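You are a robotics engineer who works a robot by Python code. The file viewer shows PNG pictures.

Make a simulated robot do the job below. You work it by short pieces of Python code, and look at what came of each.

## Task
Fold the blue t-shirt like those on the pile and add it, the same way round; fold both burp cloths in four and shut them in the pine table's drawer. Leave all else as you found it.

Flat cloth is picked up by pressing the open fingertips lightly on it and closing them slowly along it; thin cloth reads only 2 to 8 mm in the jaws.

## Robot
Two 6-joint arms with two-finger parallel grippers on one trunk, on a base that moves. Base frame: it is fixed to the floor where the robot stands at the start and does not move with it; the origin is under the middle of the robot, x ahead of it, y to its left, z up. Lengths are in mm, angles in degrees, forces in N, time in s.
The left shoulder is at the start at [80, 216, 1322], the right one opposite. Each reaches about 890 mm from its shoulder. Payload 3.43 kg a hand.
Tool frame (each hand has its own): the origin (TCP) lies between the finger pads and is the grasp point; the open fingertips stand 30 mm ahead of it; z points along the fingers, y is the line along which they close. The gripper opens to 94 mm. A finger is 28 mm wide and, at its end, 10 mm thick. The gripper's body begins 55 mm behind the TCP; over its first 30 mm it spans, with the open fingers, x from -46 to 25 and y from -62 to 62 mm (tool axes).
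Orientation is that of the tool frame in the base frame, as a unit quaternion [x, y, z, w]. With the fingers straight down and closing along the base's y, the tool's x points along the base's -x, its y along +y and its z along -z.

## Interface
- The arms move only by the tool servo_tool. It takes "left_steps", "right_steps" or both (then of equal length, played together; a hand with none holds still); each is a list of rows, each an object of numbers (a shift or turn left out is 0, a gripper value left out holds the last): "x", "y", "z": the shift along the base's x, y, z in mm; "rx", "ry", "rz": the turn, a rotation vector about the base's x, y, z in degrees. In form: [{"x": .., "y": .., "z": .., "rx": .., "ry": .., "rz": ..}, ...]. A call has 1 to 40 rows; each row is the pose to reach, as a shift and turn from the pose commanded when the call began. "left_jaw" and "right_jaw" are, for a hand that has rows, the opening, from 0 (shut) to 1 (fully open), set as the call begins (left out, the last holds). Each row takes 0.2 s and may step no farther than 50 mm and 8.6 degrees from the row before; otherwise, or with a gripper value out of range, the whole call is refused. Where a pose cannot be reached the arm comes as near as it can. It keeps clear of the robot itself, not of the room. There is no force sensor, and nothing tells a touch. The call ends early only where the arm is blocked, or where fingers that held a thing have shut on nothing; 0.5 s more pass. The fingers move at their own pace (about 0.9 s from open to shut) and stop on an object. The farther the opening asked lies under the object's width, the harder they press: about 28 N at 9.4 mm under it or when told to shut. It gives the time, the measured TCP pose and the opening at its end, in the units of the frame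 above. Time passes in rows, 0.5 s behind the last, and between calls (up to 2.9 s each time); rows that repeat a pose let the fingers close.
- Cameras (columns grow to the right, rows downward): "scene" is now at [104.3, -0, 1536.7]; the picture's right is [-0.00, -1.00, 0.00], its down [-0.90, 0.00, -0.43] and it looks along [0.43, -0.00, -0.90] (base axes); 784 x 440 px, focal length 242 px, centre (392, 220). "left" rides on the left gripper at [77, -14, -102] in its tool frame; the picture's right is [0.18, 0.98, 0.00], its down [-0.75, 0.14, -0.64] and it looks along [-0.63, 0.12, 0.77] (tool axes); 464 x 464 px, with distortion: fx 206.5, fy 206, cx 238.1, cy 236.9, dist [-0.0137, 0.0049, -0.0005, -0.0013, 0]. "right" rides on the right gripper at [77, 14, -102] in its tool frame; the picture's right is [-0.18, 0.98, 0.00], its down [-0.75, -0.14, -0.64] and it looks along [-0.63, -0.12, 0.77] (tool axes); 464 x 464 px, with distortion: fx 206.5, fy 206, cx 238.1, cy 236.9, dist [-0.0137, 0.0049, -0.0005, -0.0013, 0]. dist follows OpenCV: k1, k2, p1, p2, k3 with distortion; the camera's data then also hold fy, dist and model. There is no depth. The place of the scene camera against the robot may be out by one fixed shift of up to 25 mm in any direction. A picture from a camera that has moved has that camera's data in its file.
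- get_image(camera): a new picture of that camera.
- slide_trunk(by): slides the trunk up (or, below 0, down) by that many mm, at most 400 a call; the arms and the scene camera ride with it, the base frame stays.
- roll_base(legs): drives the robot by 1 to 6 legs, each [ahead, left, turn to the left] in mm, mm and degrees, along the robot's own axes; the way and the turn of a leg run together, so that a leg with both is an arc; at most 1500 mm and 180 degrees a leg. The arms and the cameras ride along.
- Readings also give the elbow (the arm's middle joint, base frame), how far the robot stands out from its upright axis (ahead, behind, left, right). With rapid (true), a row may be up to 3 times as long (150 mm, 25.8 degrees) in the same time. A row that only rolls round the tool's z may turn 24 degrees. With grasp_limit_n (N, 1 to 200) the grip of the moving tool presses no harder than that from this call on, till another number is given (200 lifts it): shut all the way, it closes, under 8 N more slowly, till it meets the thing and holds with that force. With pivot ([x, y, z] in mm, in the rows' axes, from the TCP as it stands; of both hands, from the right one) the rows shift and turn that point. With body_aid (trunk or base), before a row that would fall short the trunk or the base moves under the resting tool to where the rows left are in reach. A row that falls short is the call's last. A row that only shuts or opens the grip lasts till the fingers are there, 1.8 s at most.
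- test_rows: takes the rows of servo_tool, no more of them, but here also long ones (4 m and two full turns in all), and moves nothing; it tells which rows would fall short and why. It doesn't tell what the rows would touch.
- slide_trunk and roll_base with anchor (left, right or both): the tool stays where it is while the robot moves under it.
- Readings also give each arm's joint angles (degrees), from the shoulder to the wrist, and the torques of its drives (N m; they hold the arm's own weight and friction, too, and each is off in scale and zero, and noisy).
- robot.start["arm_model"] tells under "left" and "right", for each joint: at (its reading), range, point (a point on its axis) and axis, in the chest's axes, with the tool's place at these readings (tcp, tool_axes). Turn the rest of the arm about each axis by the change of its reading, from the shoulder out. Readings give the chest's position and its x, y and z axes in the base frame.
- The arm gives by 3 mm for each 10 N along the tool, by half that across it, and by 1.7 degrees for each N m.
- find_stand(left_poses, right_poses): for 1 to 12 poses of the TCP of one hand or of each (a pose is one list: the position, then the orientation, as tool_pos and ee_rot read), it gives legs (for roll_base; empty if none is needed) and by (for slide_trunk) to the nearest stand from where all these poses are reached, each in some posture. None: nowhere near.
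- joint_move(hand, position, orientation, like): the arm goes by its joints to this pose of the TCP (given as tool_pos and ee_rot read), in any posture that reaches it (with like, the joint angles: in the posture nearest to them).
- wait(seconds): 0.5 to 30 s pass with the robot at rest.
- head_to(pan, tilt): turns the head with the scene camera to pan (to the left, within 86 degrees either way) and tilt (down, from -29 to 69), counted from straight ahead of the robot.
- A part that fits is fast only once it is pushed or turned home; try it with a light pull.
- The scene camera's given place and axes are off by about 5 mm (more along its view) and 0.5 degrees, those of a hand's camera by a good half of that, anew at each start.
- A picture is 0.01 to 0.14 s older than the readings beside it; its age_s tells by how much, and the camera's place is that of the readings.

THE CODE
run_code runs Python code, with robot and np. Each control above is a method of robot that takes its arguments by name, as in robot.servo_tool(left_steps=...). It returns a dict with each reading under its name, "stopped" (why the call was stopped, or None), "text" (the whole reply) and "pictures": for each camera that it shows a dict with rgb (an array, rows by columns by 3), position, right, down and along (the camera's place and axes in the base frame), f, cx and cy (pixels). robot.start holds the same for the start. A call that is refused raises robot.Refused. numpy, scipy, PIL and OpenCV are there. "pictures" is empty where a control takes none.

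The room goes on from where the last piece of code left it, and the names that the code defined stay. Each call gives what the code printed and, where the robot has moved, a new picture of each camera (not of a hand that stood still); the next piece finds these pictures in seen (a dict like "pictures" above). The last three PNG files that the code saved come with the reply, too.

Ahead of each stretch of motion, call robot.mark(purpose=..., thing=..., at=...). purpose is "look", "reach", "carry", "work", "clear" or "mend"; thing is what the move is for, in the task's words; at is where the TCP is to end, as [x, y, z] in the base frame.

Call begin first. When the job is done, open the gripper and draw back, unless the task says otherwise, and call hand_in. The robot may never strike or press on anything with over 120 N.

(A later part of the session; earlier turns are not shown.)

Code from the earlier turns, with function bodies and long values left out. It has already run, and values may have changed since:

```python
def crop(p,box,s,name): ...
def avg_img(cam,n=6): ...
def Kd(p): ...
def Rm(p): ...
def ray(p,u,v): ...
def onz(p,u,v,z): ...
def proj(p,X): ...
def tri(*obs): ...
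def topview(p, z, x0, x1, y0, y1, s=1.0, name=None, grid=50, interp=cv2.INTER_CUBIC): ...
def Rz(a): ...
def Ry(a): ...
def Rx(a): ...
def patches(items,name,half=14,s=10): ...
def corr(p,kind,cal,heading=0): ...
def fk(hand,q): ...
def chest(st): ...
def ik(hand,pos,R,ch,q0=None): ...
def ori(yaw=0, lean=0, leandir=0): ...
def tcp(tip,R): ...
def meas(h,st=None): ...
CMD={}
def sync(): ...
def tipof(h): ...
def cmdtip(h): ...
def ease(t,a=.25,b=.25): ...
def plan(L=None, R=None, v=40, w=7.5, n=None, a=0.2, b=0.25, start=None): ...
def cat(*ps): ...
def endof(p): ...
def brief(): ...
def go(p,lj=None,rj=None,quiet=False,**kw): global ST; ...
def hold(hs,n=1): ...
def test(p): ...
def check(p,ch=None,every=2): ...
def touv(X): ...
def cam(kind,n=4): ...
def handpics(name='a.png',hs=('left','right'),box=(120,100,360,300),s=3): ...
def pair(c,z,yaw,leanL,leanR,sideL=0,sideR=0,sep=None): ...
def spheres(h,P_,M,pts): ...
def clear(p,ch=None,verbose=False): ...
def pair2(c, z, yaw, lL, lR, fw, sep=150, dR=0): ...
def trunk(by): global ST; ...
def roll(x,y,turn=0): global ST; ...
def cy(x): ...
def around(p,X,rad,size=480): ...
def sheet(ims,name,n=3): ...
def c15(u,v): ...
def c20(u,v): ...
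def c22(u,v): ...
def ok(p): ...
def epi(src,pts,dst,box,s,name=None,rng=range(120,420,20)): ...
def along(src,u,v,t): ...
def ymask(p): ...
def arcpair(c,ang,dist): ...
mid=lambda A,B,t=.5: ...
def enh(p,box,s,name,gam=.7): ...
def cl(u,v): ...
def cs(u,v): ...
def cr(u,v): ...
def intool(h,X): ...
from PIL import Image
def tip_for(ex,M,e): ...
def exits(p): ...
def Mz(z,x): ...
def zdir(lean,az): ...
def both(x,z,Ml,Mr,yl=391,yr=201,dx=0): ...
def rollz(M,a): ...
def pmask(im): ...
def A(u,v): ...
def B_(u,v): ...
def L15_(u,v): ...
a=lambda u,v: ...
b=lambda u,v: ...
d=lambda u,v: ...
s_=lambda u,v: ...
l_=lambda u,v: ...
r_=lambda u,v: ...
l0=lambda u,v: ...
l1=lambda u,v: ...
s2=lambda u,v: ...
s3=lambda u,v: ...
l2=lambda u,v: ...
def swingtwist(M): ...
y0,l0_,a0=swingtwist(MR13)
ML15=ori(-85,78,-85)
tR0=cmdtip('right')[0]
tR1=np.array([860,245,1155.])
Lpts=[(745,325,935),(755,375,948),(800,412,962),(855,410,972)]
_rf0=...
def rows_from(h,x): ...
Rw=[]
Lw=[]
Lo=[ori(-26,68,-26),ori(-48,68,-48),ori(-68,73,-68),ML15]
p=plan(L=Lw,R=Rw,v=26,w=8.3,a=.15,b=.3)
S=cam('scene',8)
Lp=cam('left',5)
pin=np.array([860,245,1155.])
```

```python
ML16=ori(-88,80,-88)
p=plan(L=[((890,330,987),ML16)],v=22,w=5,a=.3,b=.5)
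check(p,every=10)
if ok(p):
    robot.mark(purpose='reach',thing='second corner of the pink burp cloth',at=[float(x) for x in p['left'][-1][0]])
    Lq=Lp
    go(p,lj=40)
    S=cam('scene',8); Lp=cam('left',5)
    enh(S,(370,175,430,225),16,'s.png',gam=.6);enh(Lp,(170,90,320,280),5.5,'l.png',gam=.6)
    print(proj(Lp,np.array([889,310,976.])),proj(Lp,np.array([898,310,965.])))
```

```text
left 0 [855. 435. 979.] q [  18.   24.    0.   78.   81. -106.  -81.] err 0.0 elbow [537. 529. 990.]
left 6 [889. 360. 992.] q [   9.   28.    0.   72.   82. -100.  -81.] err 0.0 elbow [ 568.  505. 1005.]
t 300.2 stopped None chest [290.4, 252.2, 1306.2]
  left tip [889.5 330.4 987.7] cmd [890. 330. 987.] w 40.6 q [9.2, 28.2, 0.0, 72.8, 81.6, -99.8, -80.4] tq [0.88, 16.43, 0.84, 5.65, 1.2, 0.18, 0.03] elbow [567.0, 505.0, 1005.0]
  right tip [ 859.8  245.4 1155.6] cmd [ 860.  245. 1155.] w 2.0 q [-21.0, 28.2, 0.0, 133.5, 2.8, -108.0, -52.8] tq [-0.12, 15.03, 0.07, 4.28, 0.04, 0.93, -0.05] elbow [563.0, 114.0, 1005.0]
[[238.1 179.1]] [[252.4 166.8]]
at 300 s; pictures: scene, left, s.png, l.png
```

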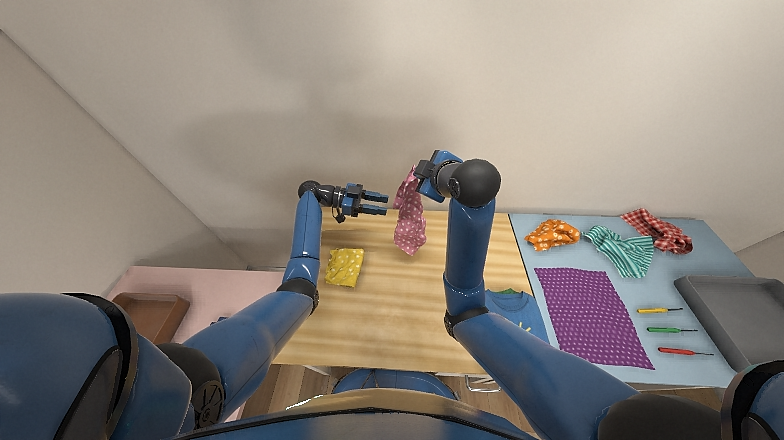

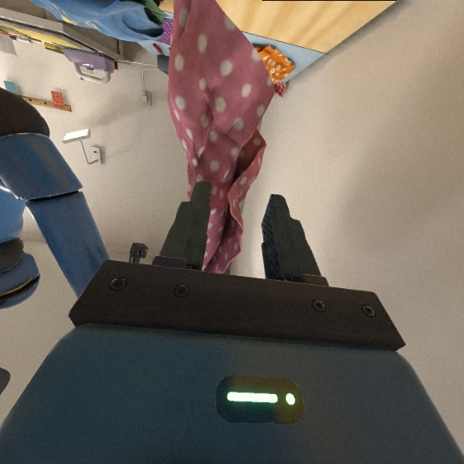

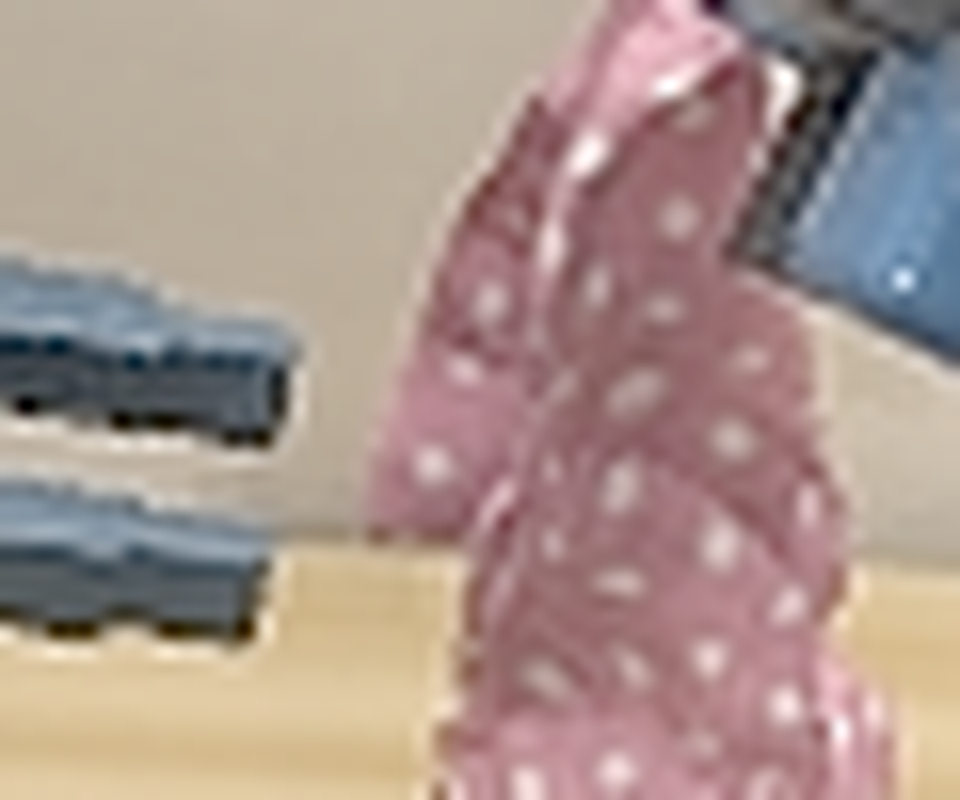

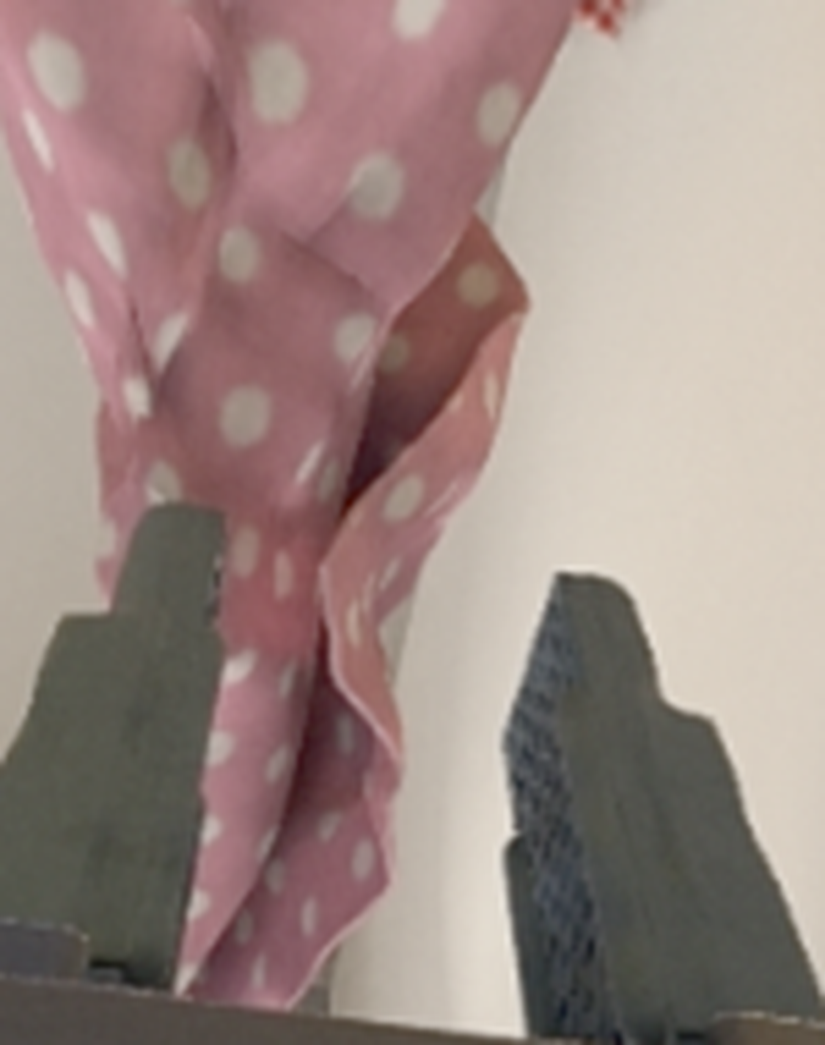

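```python
l3=lambda u,v:(Lp,170+u/5.5-.5,90+v/5.5-.5); s4=lambda u,v:(S,370+u/16-.5,175+v/16-.5); lq=lambda u,v:(Lq,200+u/7-.5,130+v/7-.5)
print('K',tri(l3(322,565),s4(368,538)),tri(l3(322,565),s4(368,538),lq(355,425)))
print('dot',tri(l3(404,496),lq(398,360)))
print('edge far',tri(l3(522,310),lq(476,185)))
print('dot in',tri(l3(352,620),s4(433,463)),tri(l3(378,580),s4(433,463)))
print('kink',tri(l3(400,760),lq(400,590)),tri(l3(400,760),s4(425,335)))
print('near part dots',tri(l3(243,415),lq(262,295)),tri(l3(353,338),lq(355,227)),tri(l3(243,548),lq(200,360)),tri(l3(283,573),lq(258,412)),tri(l3(310,465),lq(307,345)))
```

```text
K (array([881.6, 310. , 986.3]), [1.8, 1.8]) (array([883. , 310.7, 986.7]), [0.7, 3.3, 3.0])
dot (array([895.2, 293. , 980.1]), [0.1, 0.1])
edge far (array([919.6, 232.3, 954.6]), [0.7, 0.7])
dot in (array([889.6, 298.1, 999.1]), [0.8, 0.8]) (array([893.4, 298.1, 992.9]), [0.5, 0.5])
kink (array([ 900.5,  310.4, 1017.4]), [0.1, 0.1]) (array([ 901.7,  301.1, 1021.4]), [0.7, 0.7])
near part dots (array([868.9, 290.9, 972.8]), [0.3, 0.3]) (array([883.7, 287.8, 959.4]), [0.2, 0.2]) (array([868.4, 253.5, 999.8]), [6.0, 6.0]) (array([ 878.6,  260.5, 1004.1]), [2.5, 2.5]) (array([881. , 278.2, 982.2]), [0.9, 0.9])
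at 300 s; pictures: none, as the robot has not moved
```

```python
ML17=ori(-76,84,-76)
p=plan(L=[((888,318,998),mid(ML16,ML17,.7)),((893,289,998),ML17)],v=14,w=5,a=.3,b=.45)
if ok(p):
    robot.mark(purpose='reach',thing='second corner of the pink burp cloth',at=[float(x) for x in p['left'][-1][0]])
    go(p,lj=38)
    S=cam('scene',4); Lp=cam('left',4)
    enh(S,(370,175,430,225),16,'s.png',gam=.6);enh(Lp,(170,120,320,280),5.5,'l.png',gam=.6)
```

```text
t 301.9 stopped None chest [290.3, 252.2, 1306.2]
  left tip [892.2 289.3 998.8] cmd [893. 289. 998.] w 37.4 q [4.7, 19.4, 0.0, 85.5, 82.2, -83.6, -74.0] tq [-0.27, 14.75, 0.29, 6.0, 1.2, 0.35, 0.0] elbow [521.0, 485.0, 977.0]
  right tip [ 859.7  245.4 1155.7] cmd [ 860.  245. 1155.] w 2.0 q [-21.0, 28.2, 0.0, 133.5, 2.8, -108.0, -52.8] tq [-0.16, 14.83, 0.11, 4.33, 0.03, 0.94, -0.05] elbow [563.0, 114.0, 1005.0]
at 303 s; pictures: scene, left, s.png, l.png
```

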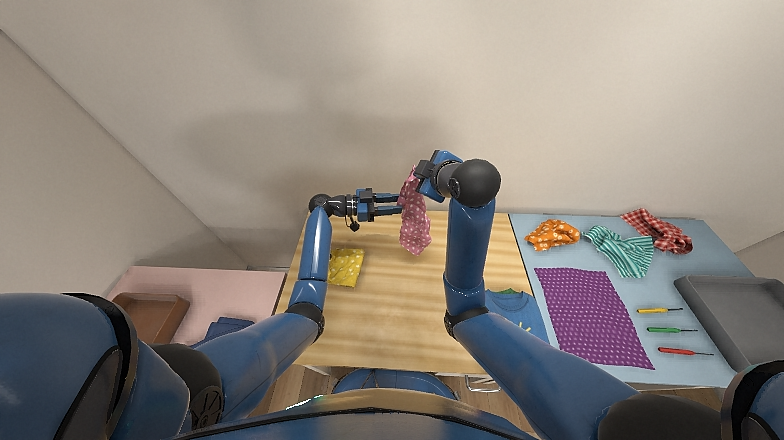

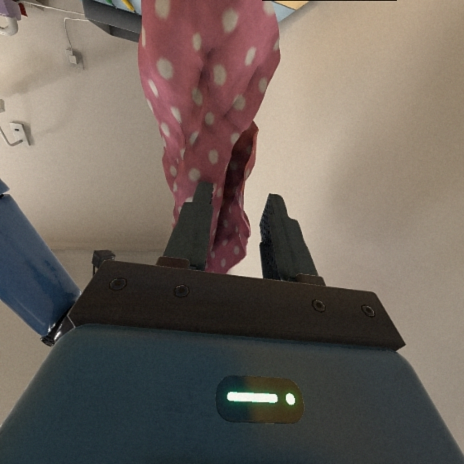

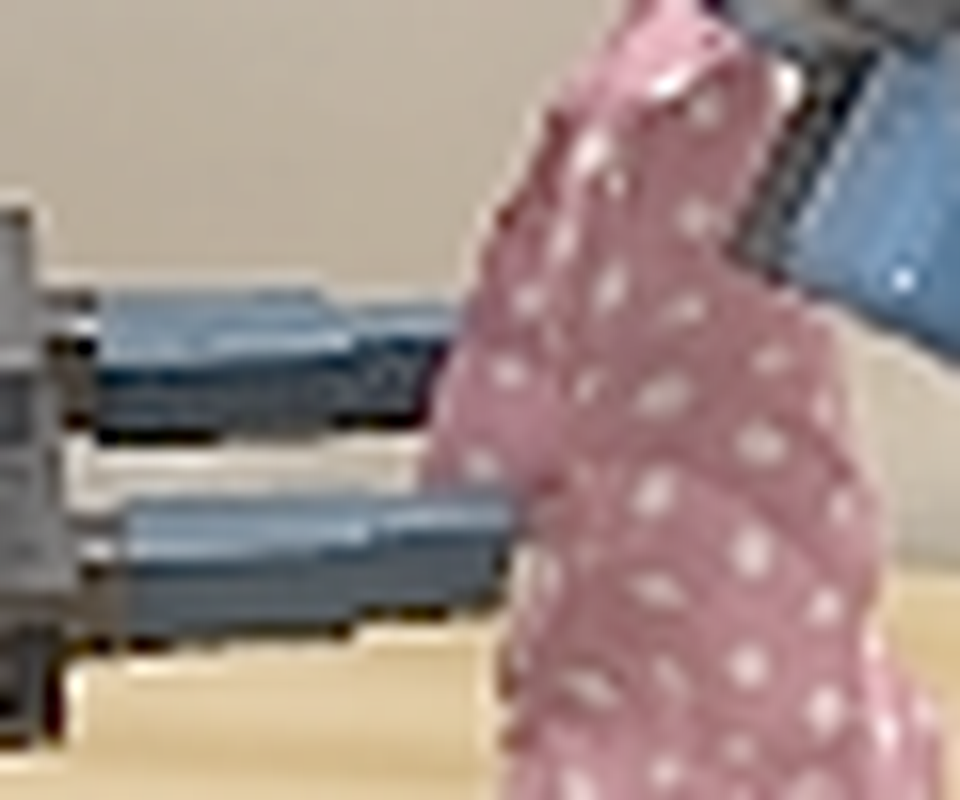

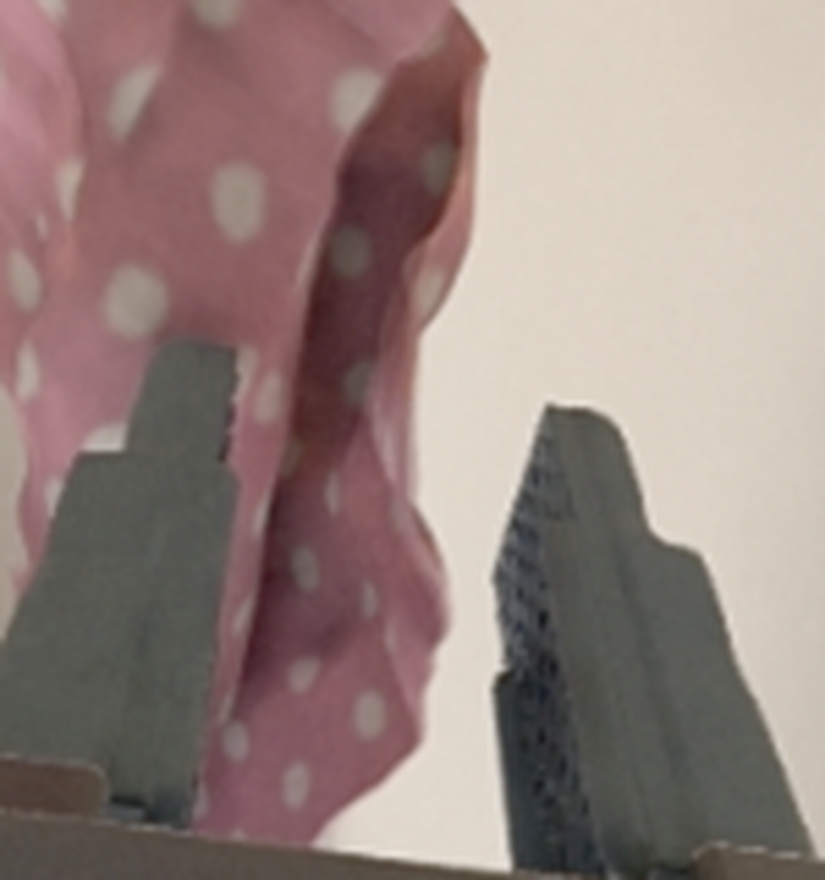

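```python
p=plan(L=[((898,280,1000),ML17)],n=3,a=.5,b=.3)
go(p,lj=18)
S=cam('scene',4); Lp=cam('left',4)
enh(S,(370,175,430,225),16,'s.png',gam=.6);enh(Lp,(170,120,320,280),5.5,'l.png',gam=.6)
```

```text
t 305.0 stopped None chest [290.4, 252.2, 1306.2]
  left tip [ 897.2  280.3 1000.6] cmd [ 898.  280. 1000.] w 17.6 q [3.6, 20.2, 0.0, 84.7, 81.9, -82.6, -73.8] tq [0.35, 14.98, 0.65, 6.38, 1.16, 0.39, 0.06] elbow [526.0, 482.0, 979.0]
  right tip [ 859.8  245.4 1155.6] cmd [ 860.  245. 1155.] w 2.0 q [-21.0, 28.2, 0.0, 133.5, 2.8, -108.0, -52.8] tq [-0.11, 15.04, 0.14, 4.25, 0.0, 0.95, -0.06] elbow [563.0, 114.0, 1005.0]
at 306 s; pictures: scene, left, s.png, l.png
```

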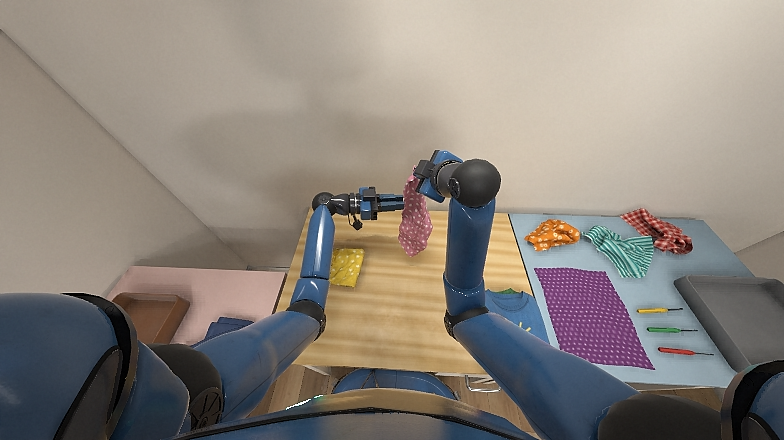

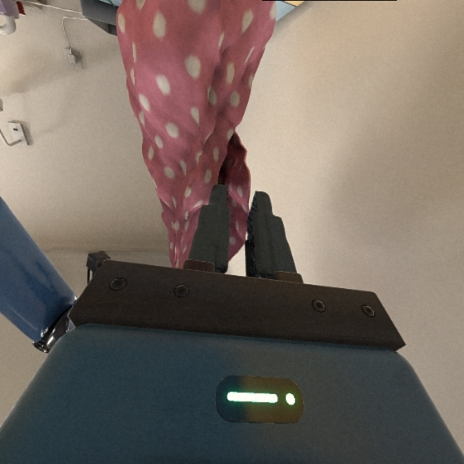

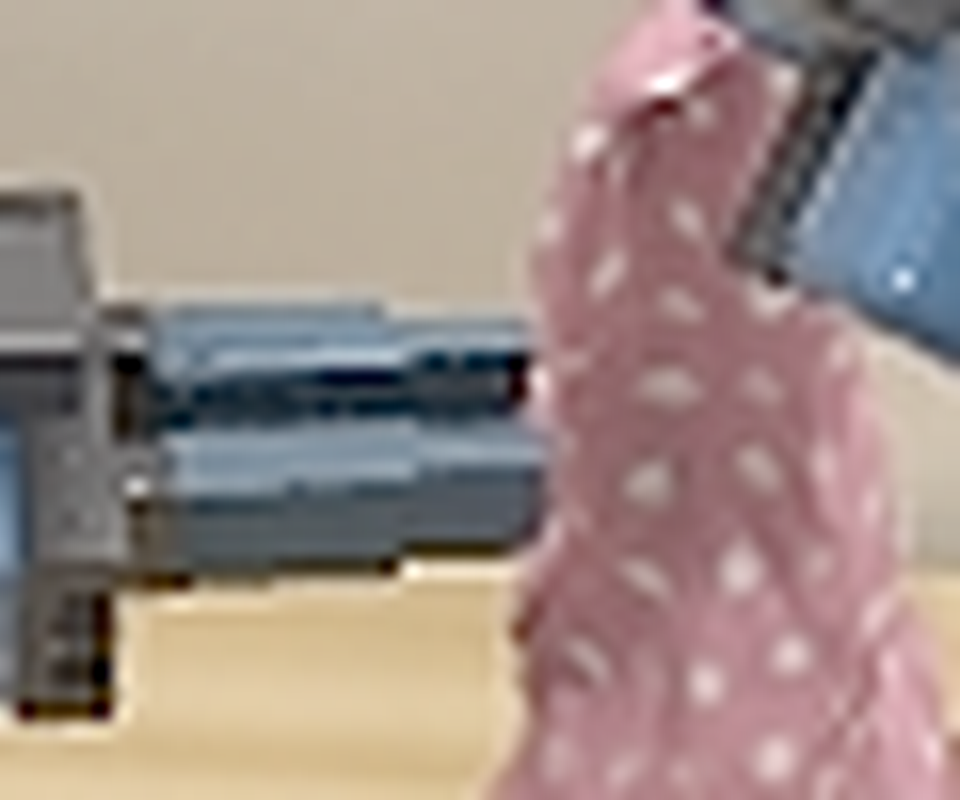

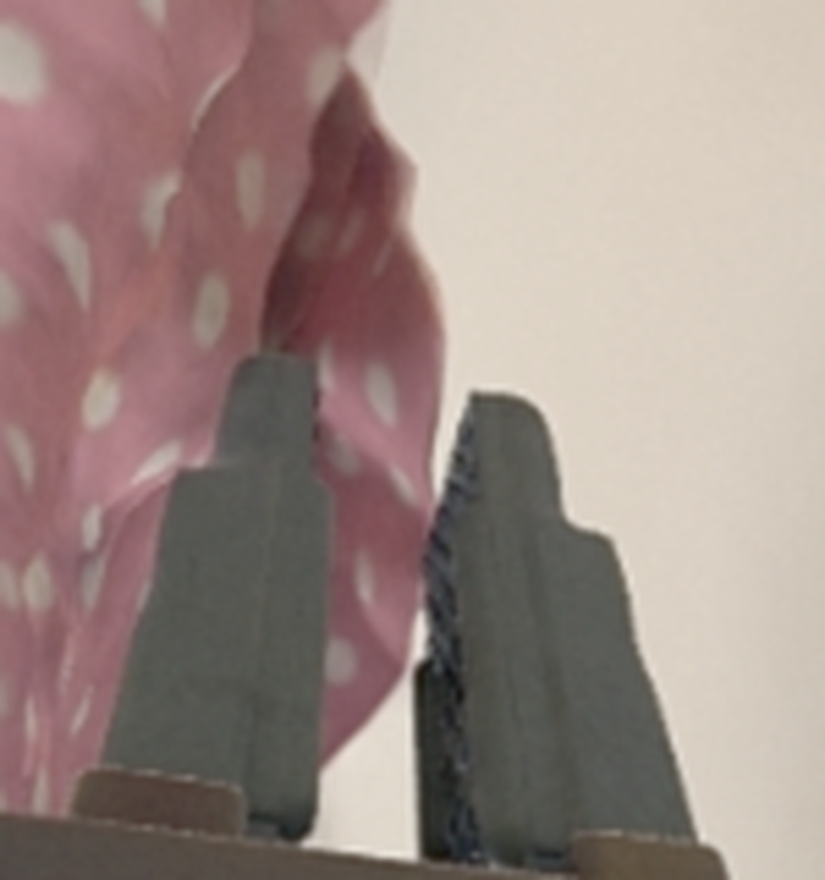

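```python
p=plan(L=[((888,328,1002),ML17)],v=18,a=.3,b=.4)
robot.mark(purpose='mend',thing='second corner of the pink burp cloth',at=[float(x) for x in p['left'][-1][0]])
go(p,lj=36)
S=cam('scene',4); Lp=cam('left',4)
enh(S,(370,175,430,225),16,'s.png',gam=.6);enh(Lp,(170,90,320,280),5.5,'l.png',gam=.6)
```

```text
t 307.0 stopped None chest [290.4, 252.3, 1306.2]
  left tip [ 887.6  328.5 1003. ] cmd [ 888.  328. 1002.] w 35.5 q [9.5, 19.7, 0.0, 85.9, 83.5, -88.3, -73.9] tq [0.72, 14.1, 0.46, 6.45, 1.25, 0.26, 0.02] elbow [521.0, 498.0, 978.0]
  right tip [ 859.8  245.4 1155.6] cmd [ 860.  245. 1155.] w 2.0 q [-21.0, 28.2, 0.0, 133.5, 2.8, -108.0, -52.8] tq [-0.09, 15.02, 0.17, 4.11, -0.01, 0.91, -0.06] elbow [563.0, 114.0, 1005.0]
at 308 s; pictures: scene, left, s.png, l.png
```

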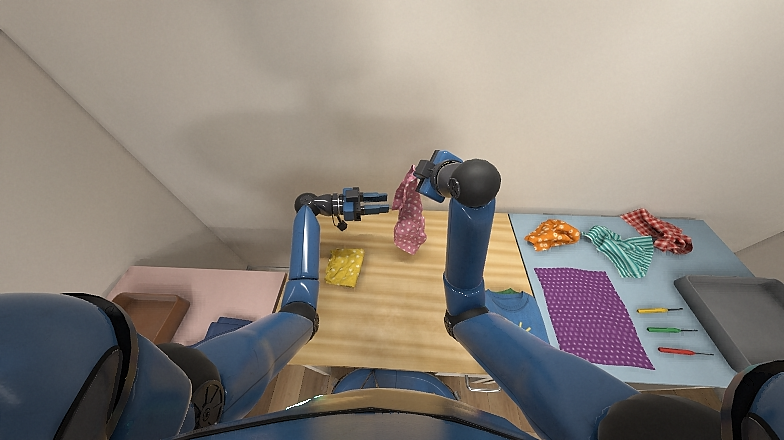

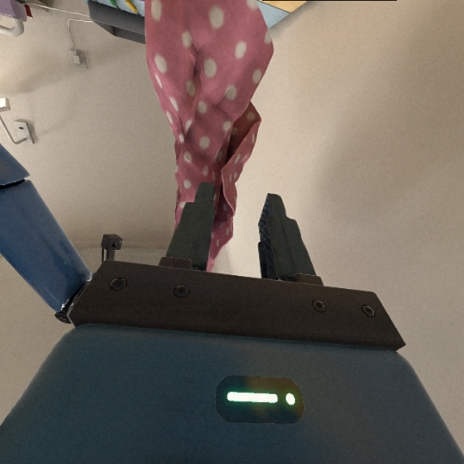

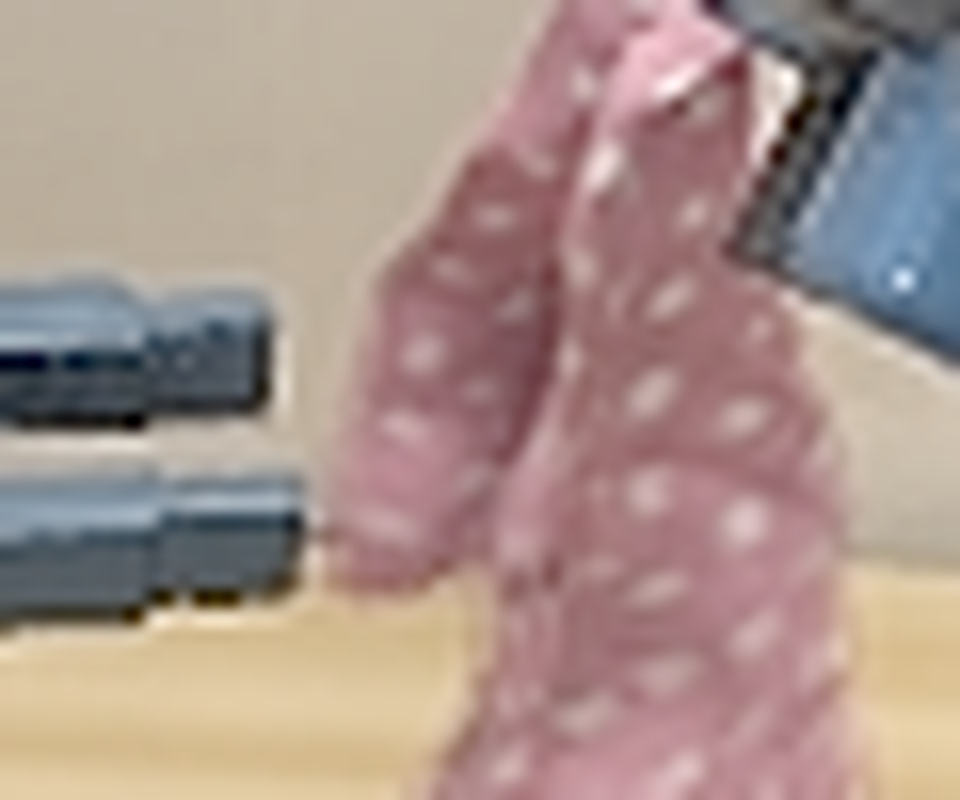

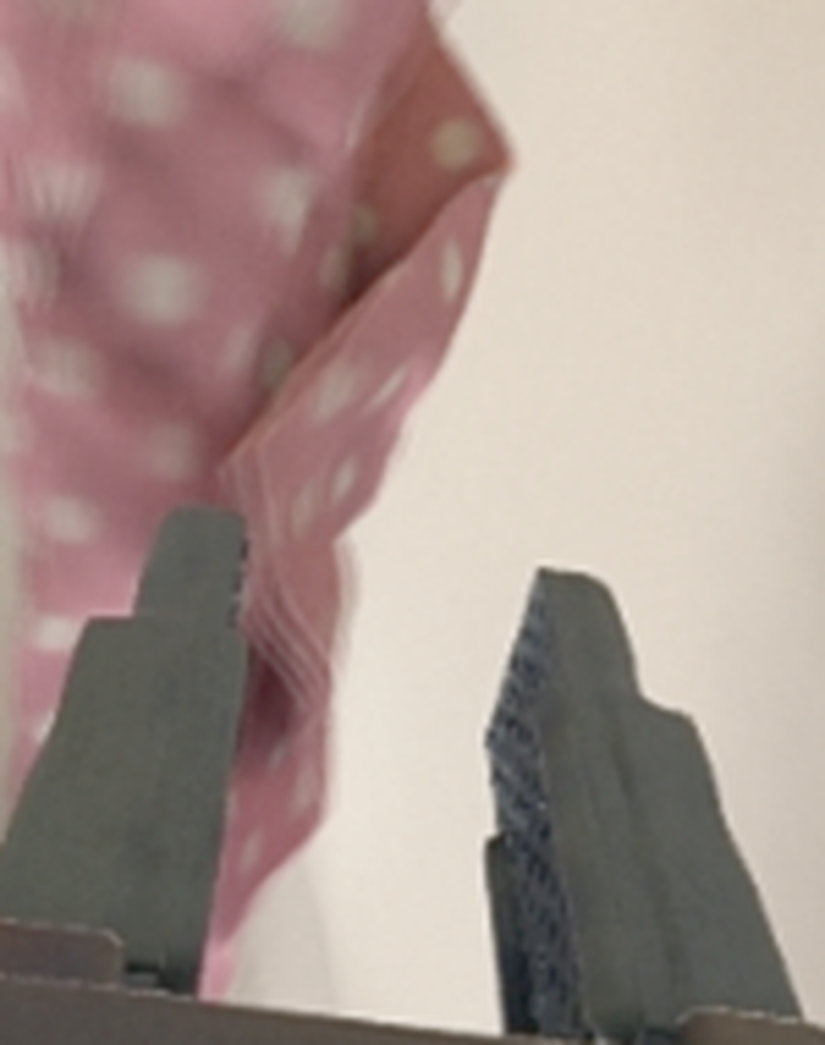

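```python
S=cam('scene',6); Lp=cam('left',5)
enh(S,(370,175,430,225),16,'s.png',gam=.6);enh(Lp,(170,90,320,280),5.5,'l.png',gam=.6)
for X in [(882,310,986),(895,293,980),(900.5,310,1017)]: print((proj(Lp,np.array(X,float))[0]+.5-[170,90])*5.5)
```

```text
[328.1 444.6]
[394.3 375.6]
[409.8 656.3]
at 310 s; pictures: s.png, l.png
```

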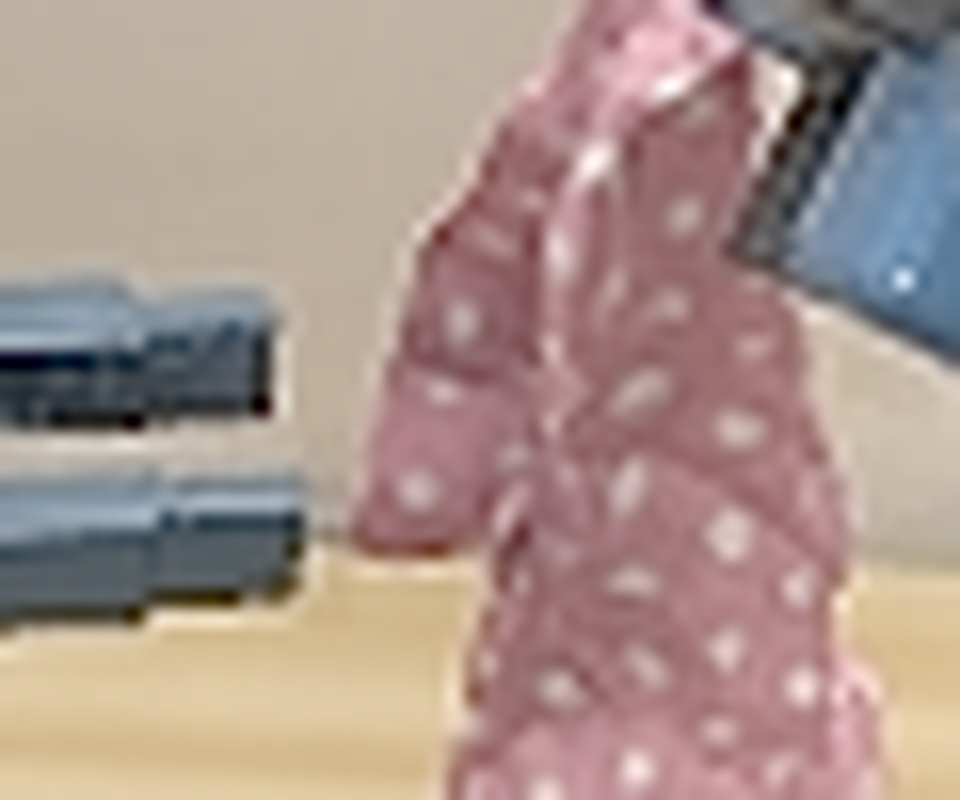

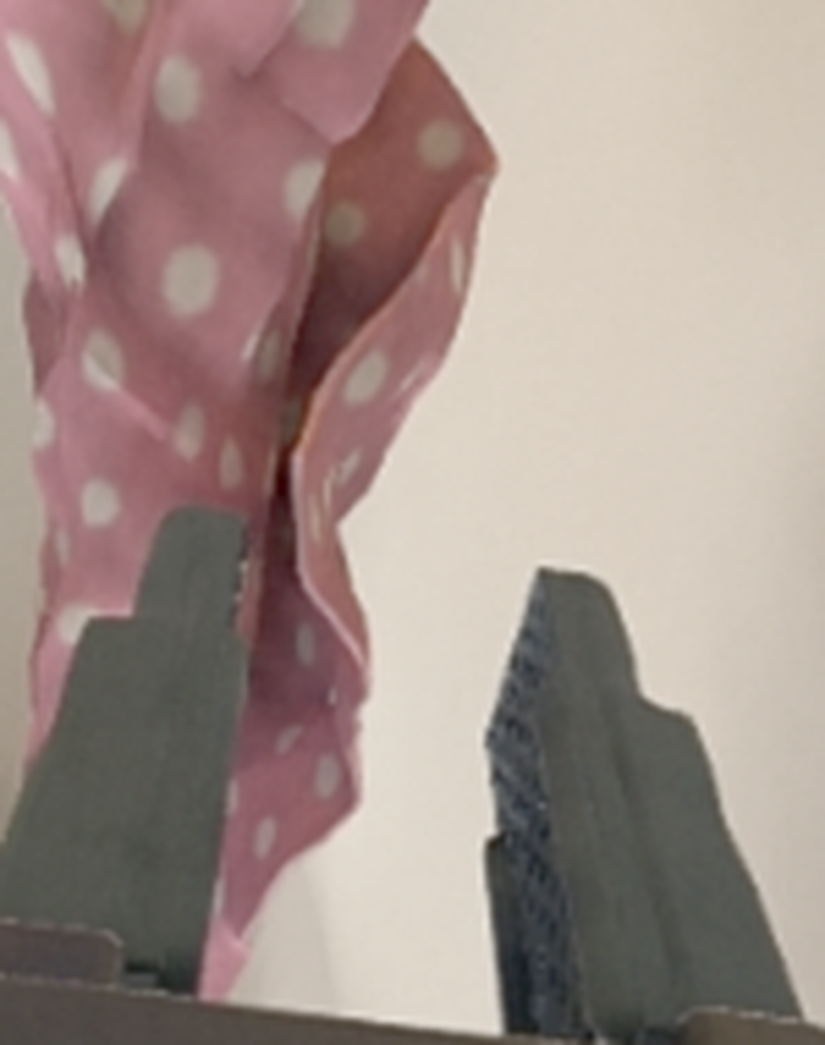

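```python
print('K',tri(l3(297,452),s4(355,545)))
ML18=ori(-89,85,-89)
p=plan(L=[((891,318,999),mid(ML17,ML18,.8)),((891,292.5,998),ML18)],v=12,w=5,a=.3,b=.45)
if ok(p):
    robot.mark(purpose='reach',thing='second corner of the pink burp cloth',at=[float(x) for x in p['left'][-1][0]])
    go(p,lj=44)
    S=cam('scene',3); Lp=cam('left',3)
    enh(S,(370,175,430,225),16,'s.png',gam=.6);enh(Lp,(170,120,320,280),5.5,'l.png',gam=.6)
```

```text
K (array([877.3, 311.8, 986.7]), [0.3, 0.3])
t 311.8 stopped None chest [290.3, 252.2, 1306.2]
  left tip [890.5 292.1 998.8] cmd [891.  292.5 998. ] w 43.7 q [5.3, 28.1, 0.0, 71.4, 85.9, -95.9, -81.1] tq [0.55, 16.87, 0.62, 5.95, 1.28, 0.19, 0.03] elbow [568.0, 491.0, 1004.0]
  right tip [ 859.7  245.4 1155.7] cmd [ 860.  245. 1155.] w 2.0 q [-21.0, 28.3, 0.0, 133.5, 2.8, -108.0, -52.8] tq [-0.23, 14.88, 0.11, 4.19, 0.0, 0.93, -0.07] elbow [563.0, 114.0, 1005.0]
at 312 s; pictures: scene, left, s.png, l.png
```

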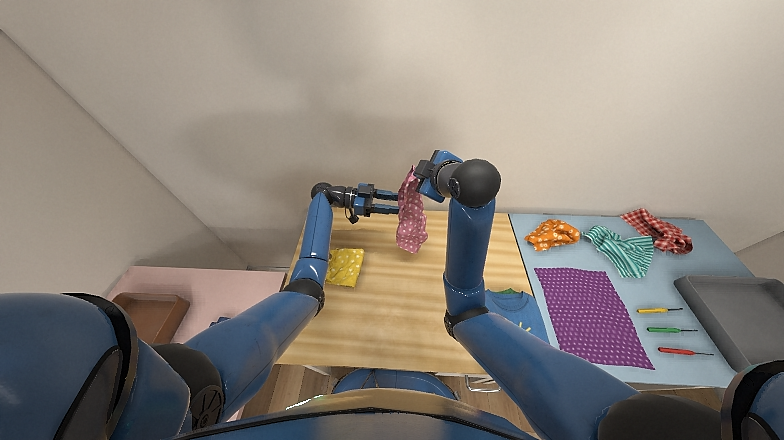

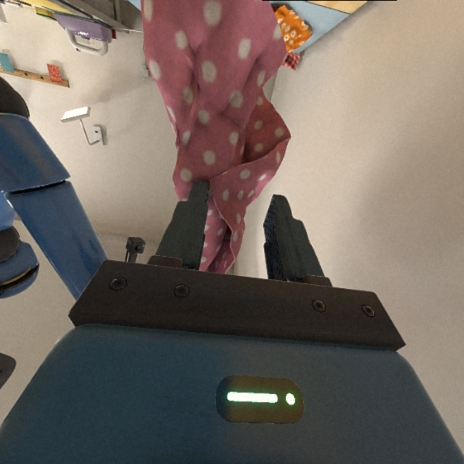

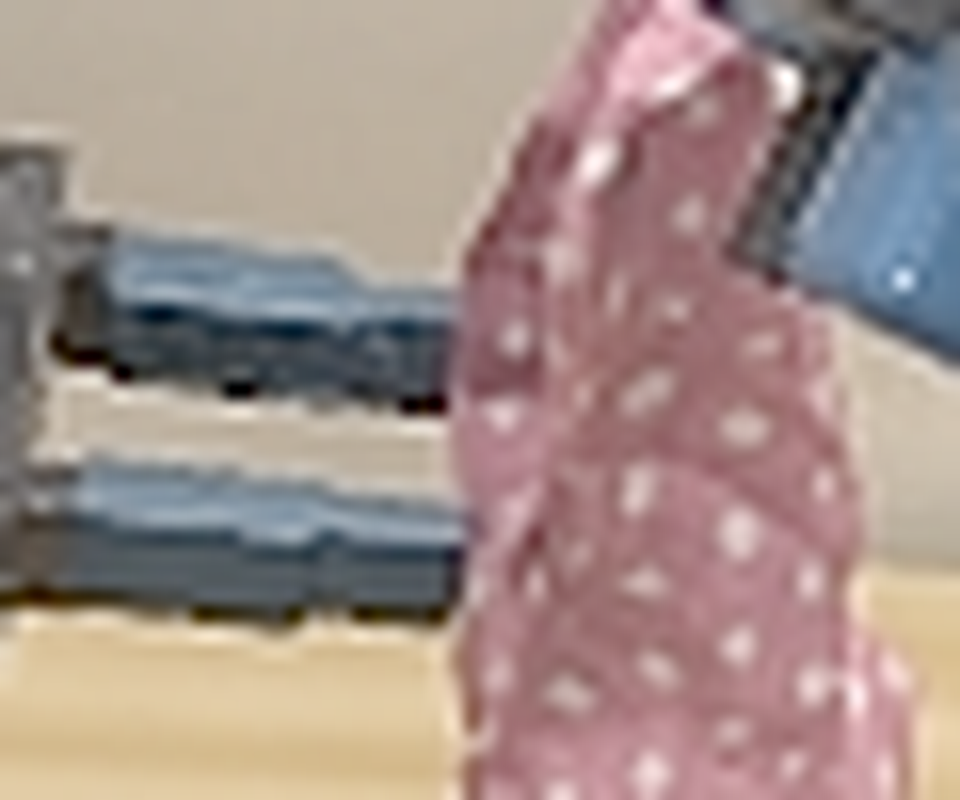

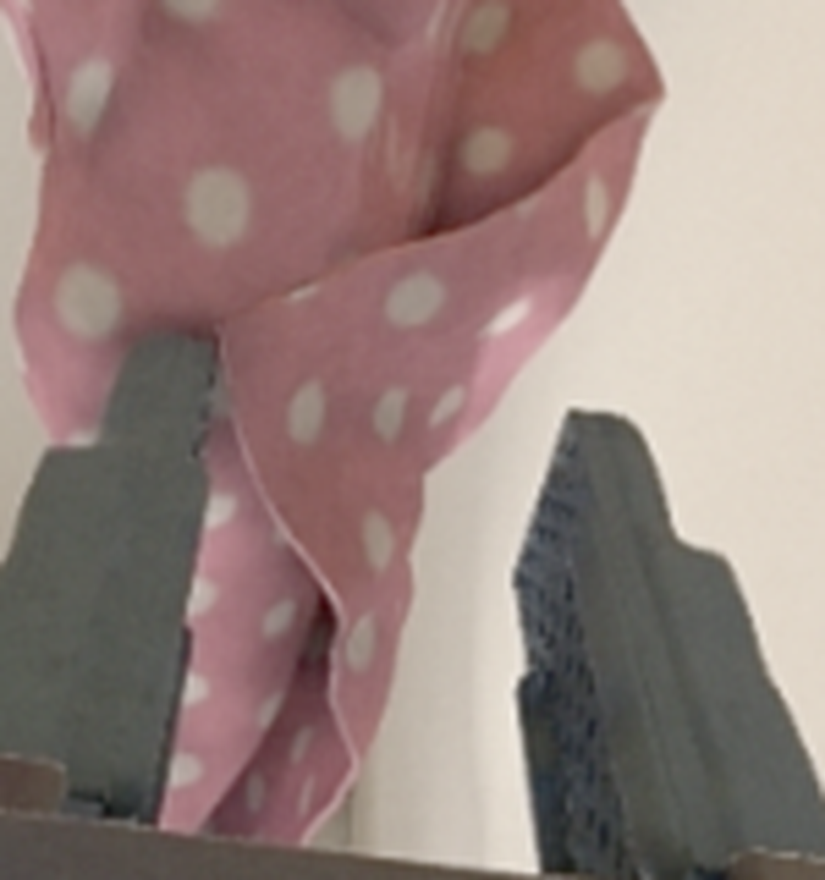

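```python
S=cam('scene',4); Lp=cam('left',4)
enh(S,(370,175,430,225),16,'s.png',gam=.6);enh(Lp,(170,120,320,280),5.5,'l.png',gam=.6)
```

```text
at 313 s; pictures: s.png, l.png
```

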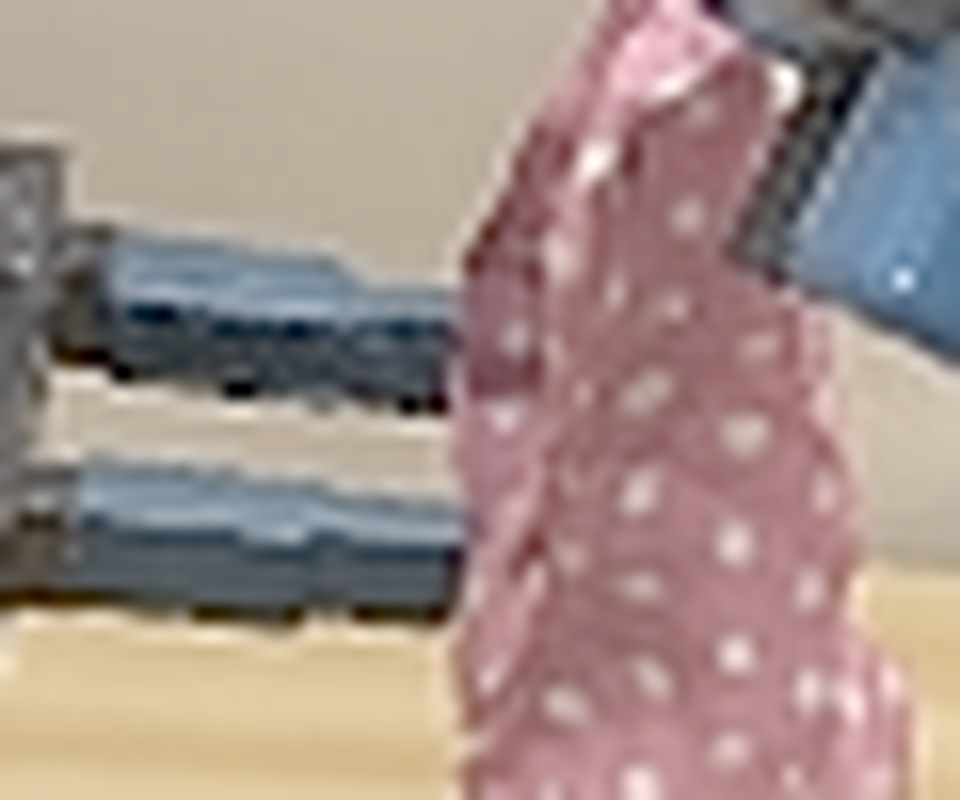

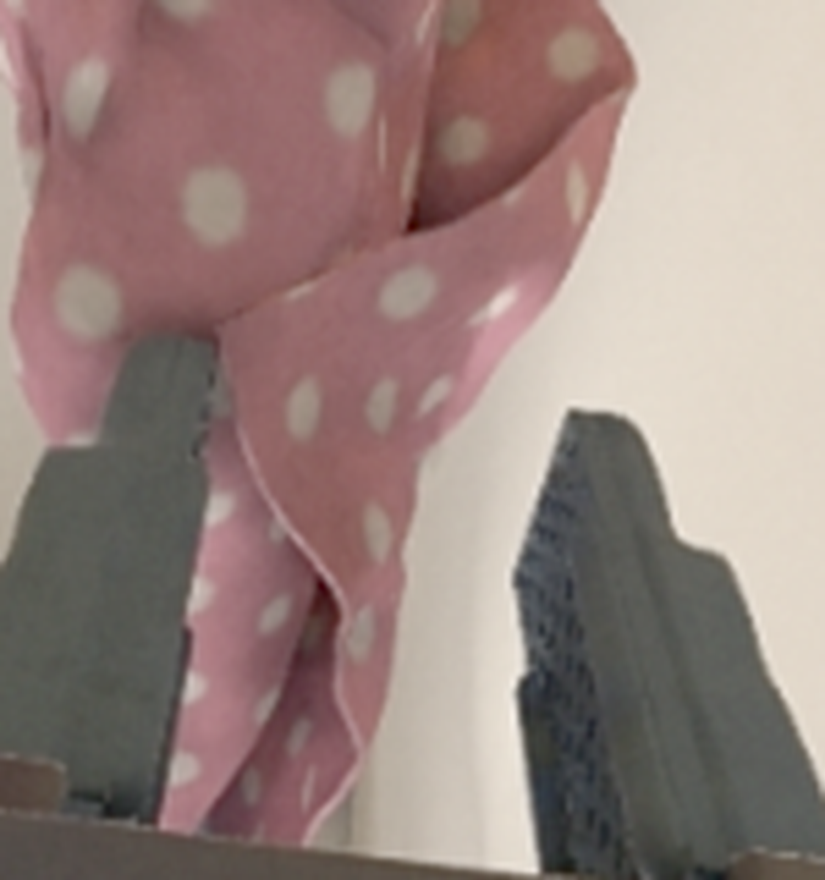

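```python
p=plan(L=[((889,294,1006),ML18)],n=3,a=.4,b=.4)
go(p)
S=cam('scene',3); Lp=cam('left',3)
enh(S,(370,175,430,225),16,'s.png',gam=.6);enh(Lp,(170,120,320,280),5.5,'l.png',gam=.6)
```

```text
t 313.7 stopped None chest [290.3, 252.2, 1306.2]
  left tip [ 888.4  294.7 1006.8] cmd [ 889.  294. 1006.] w 43.7 q [5.6, 27.8, 0.0, 73.3, 86.0, -96.2, -79.4] tq [0.61, 16.16, 0.63, 5.66, 1.3, 0.11, 0.12] elbow [567.0, 492.0, 1003.0]
  right tip [ 859.7  245.4 1155.7] cmd [ 860.  245. 1155.] w 2.0 q [-21.0, 28.2, 0.0, 133.5, 2.8, -108.0, -52.8] tq [-0.01, 14.91, 0.06, 4.11, 0.01, 0.93, -0.04] elbow [563.0, 114.0, 1005.0]
at 314 s; pictures: scene, left, s.png, l.png
```

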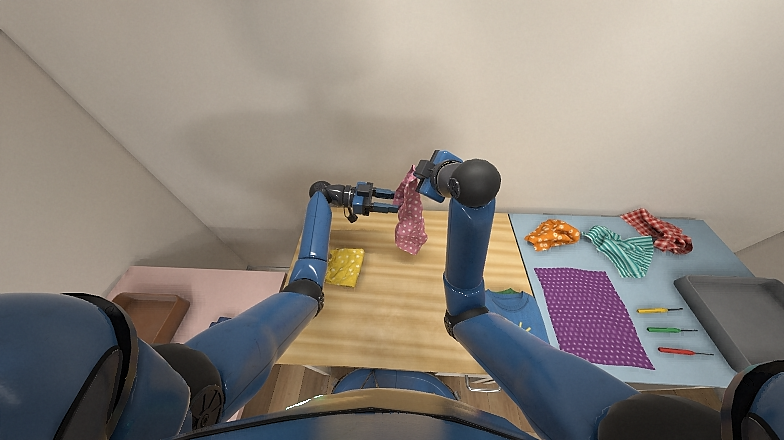

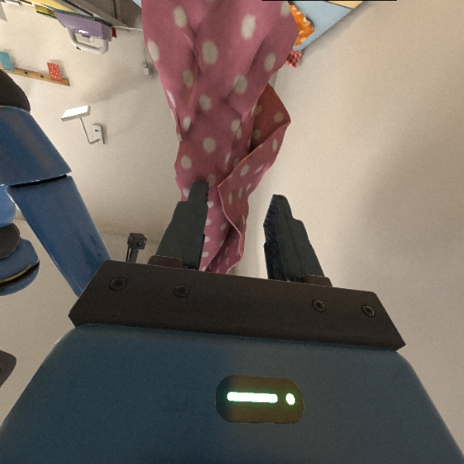

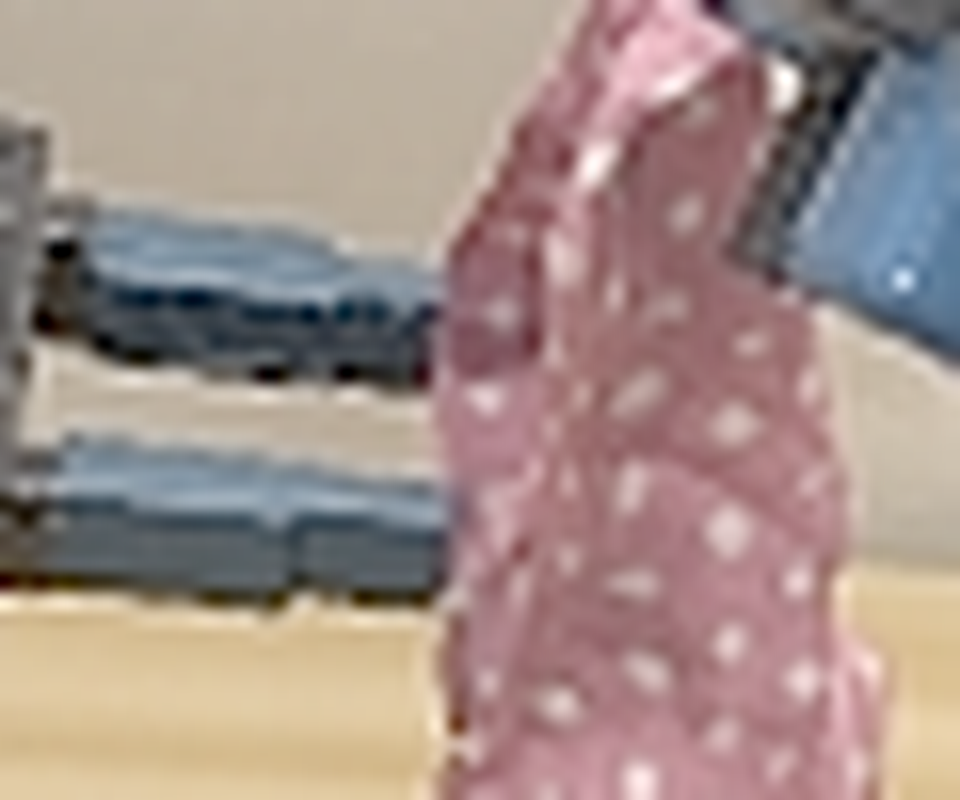

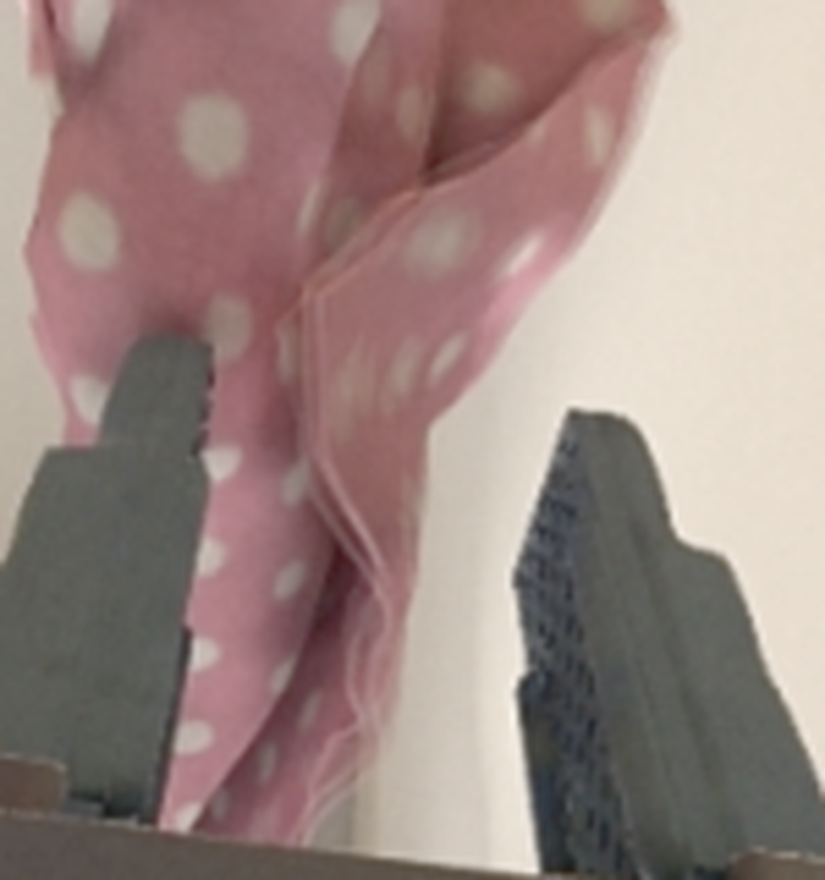

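```python
S=cam('scene',5); Lp=cam('left',4)
enh(S,(370,175,430,225),16,'s.png',gam=.6);enh(Lp,(170,120,320,280),5.5,'l.png',gam=.6)
Tc,Mc=meas('left') if isinstance(meas('left'),tuple) else (None,None)
for xt in (14,0,-14):
  for yt in (-22,22):
    P=CMD['left'][0]+CMD['left'][1]@np.array([xt,yt,30.]);print(xt,yt,np.round(P),np.round((proj(S,P)[0]+.5-[370,175])*16),np.round((proj(Lp,P)[0]+.5-[170,120])*5.5))
```

```text
14 -22 [867. 295. 992.] [437. 574.] [223. 324.]
14 22 [911. 296. 992.] [455. 404.] [572. 386.]
0 -22 [ 867.  294. 1006.] [444. 526.] [212. 425.]
0 22 [ 911.  294. 1006.] [462. 355.] [541. 479.]
-14 -22 [ 867.  292. 1020.] [452. 477.] [202. 515.]
-14 22 [ 911.  293. 1020.] [470. 306.] [513. 563.]
at 316 s; pictures: s.png, l.png
```

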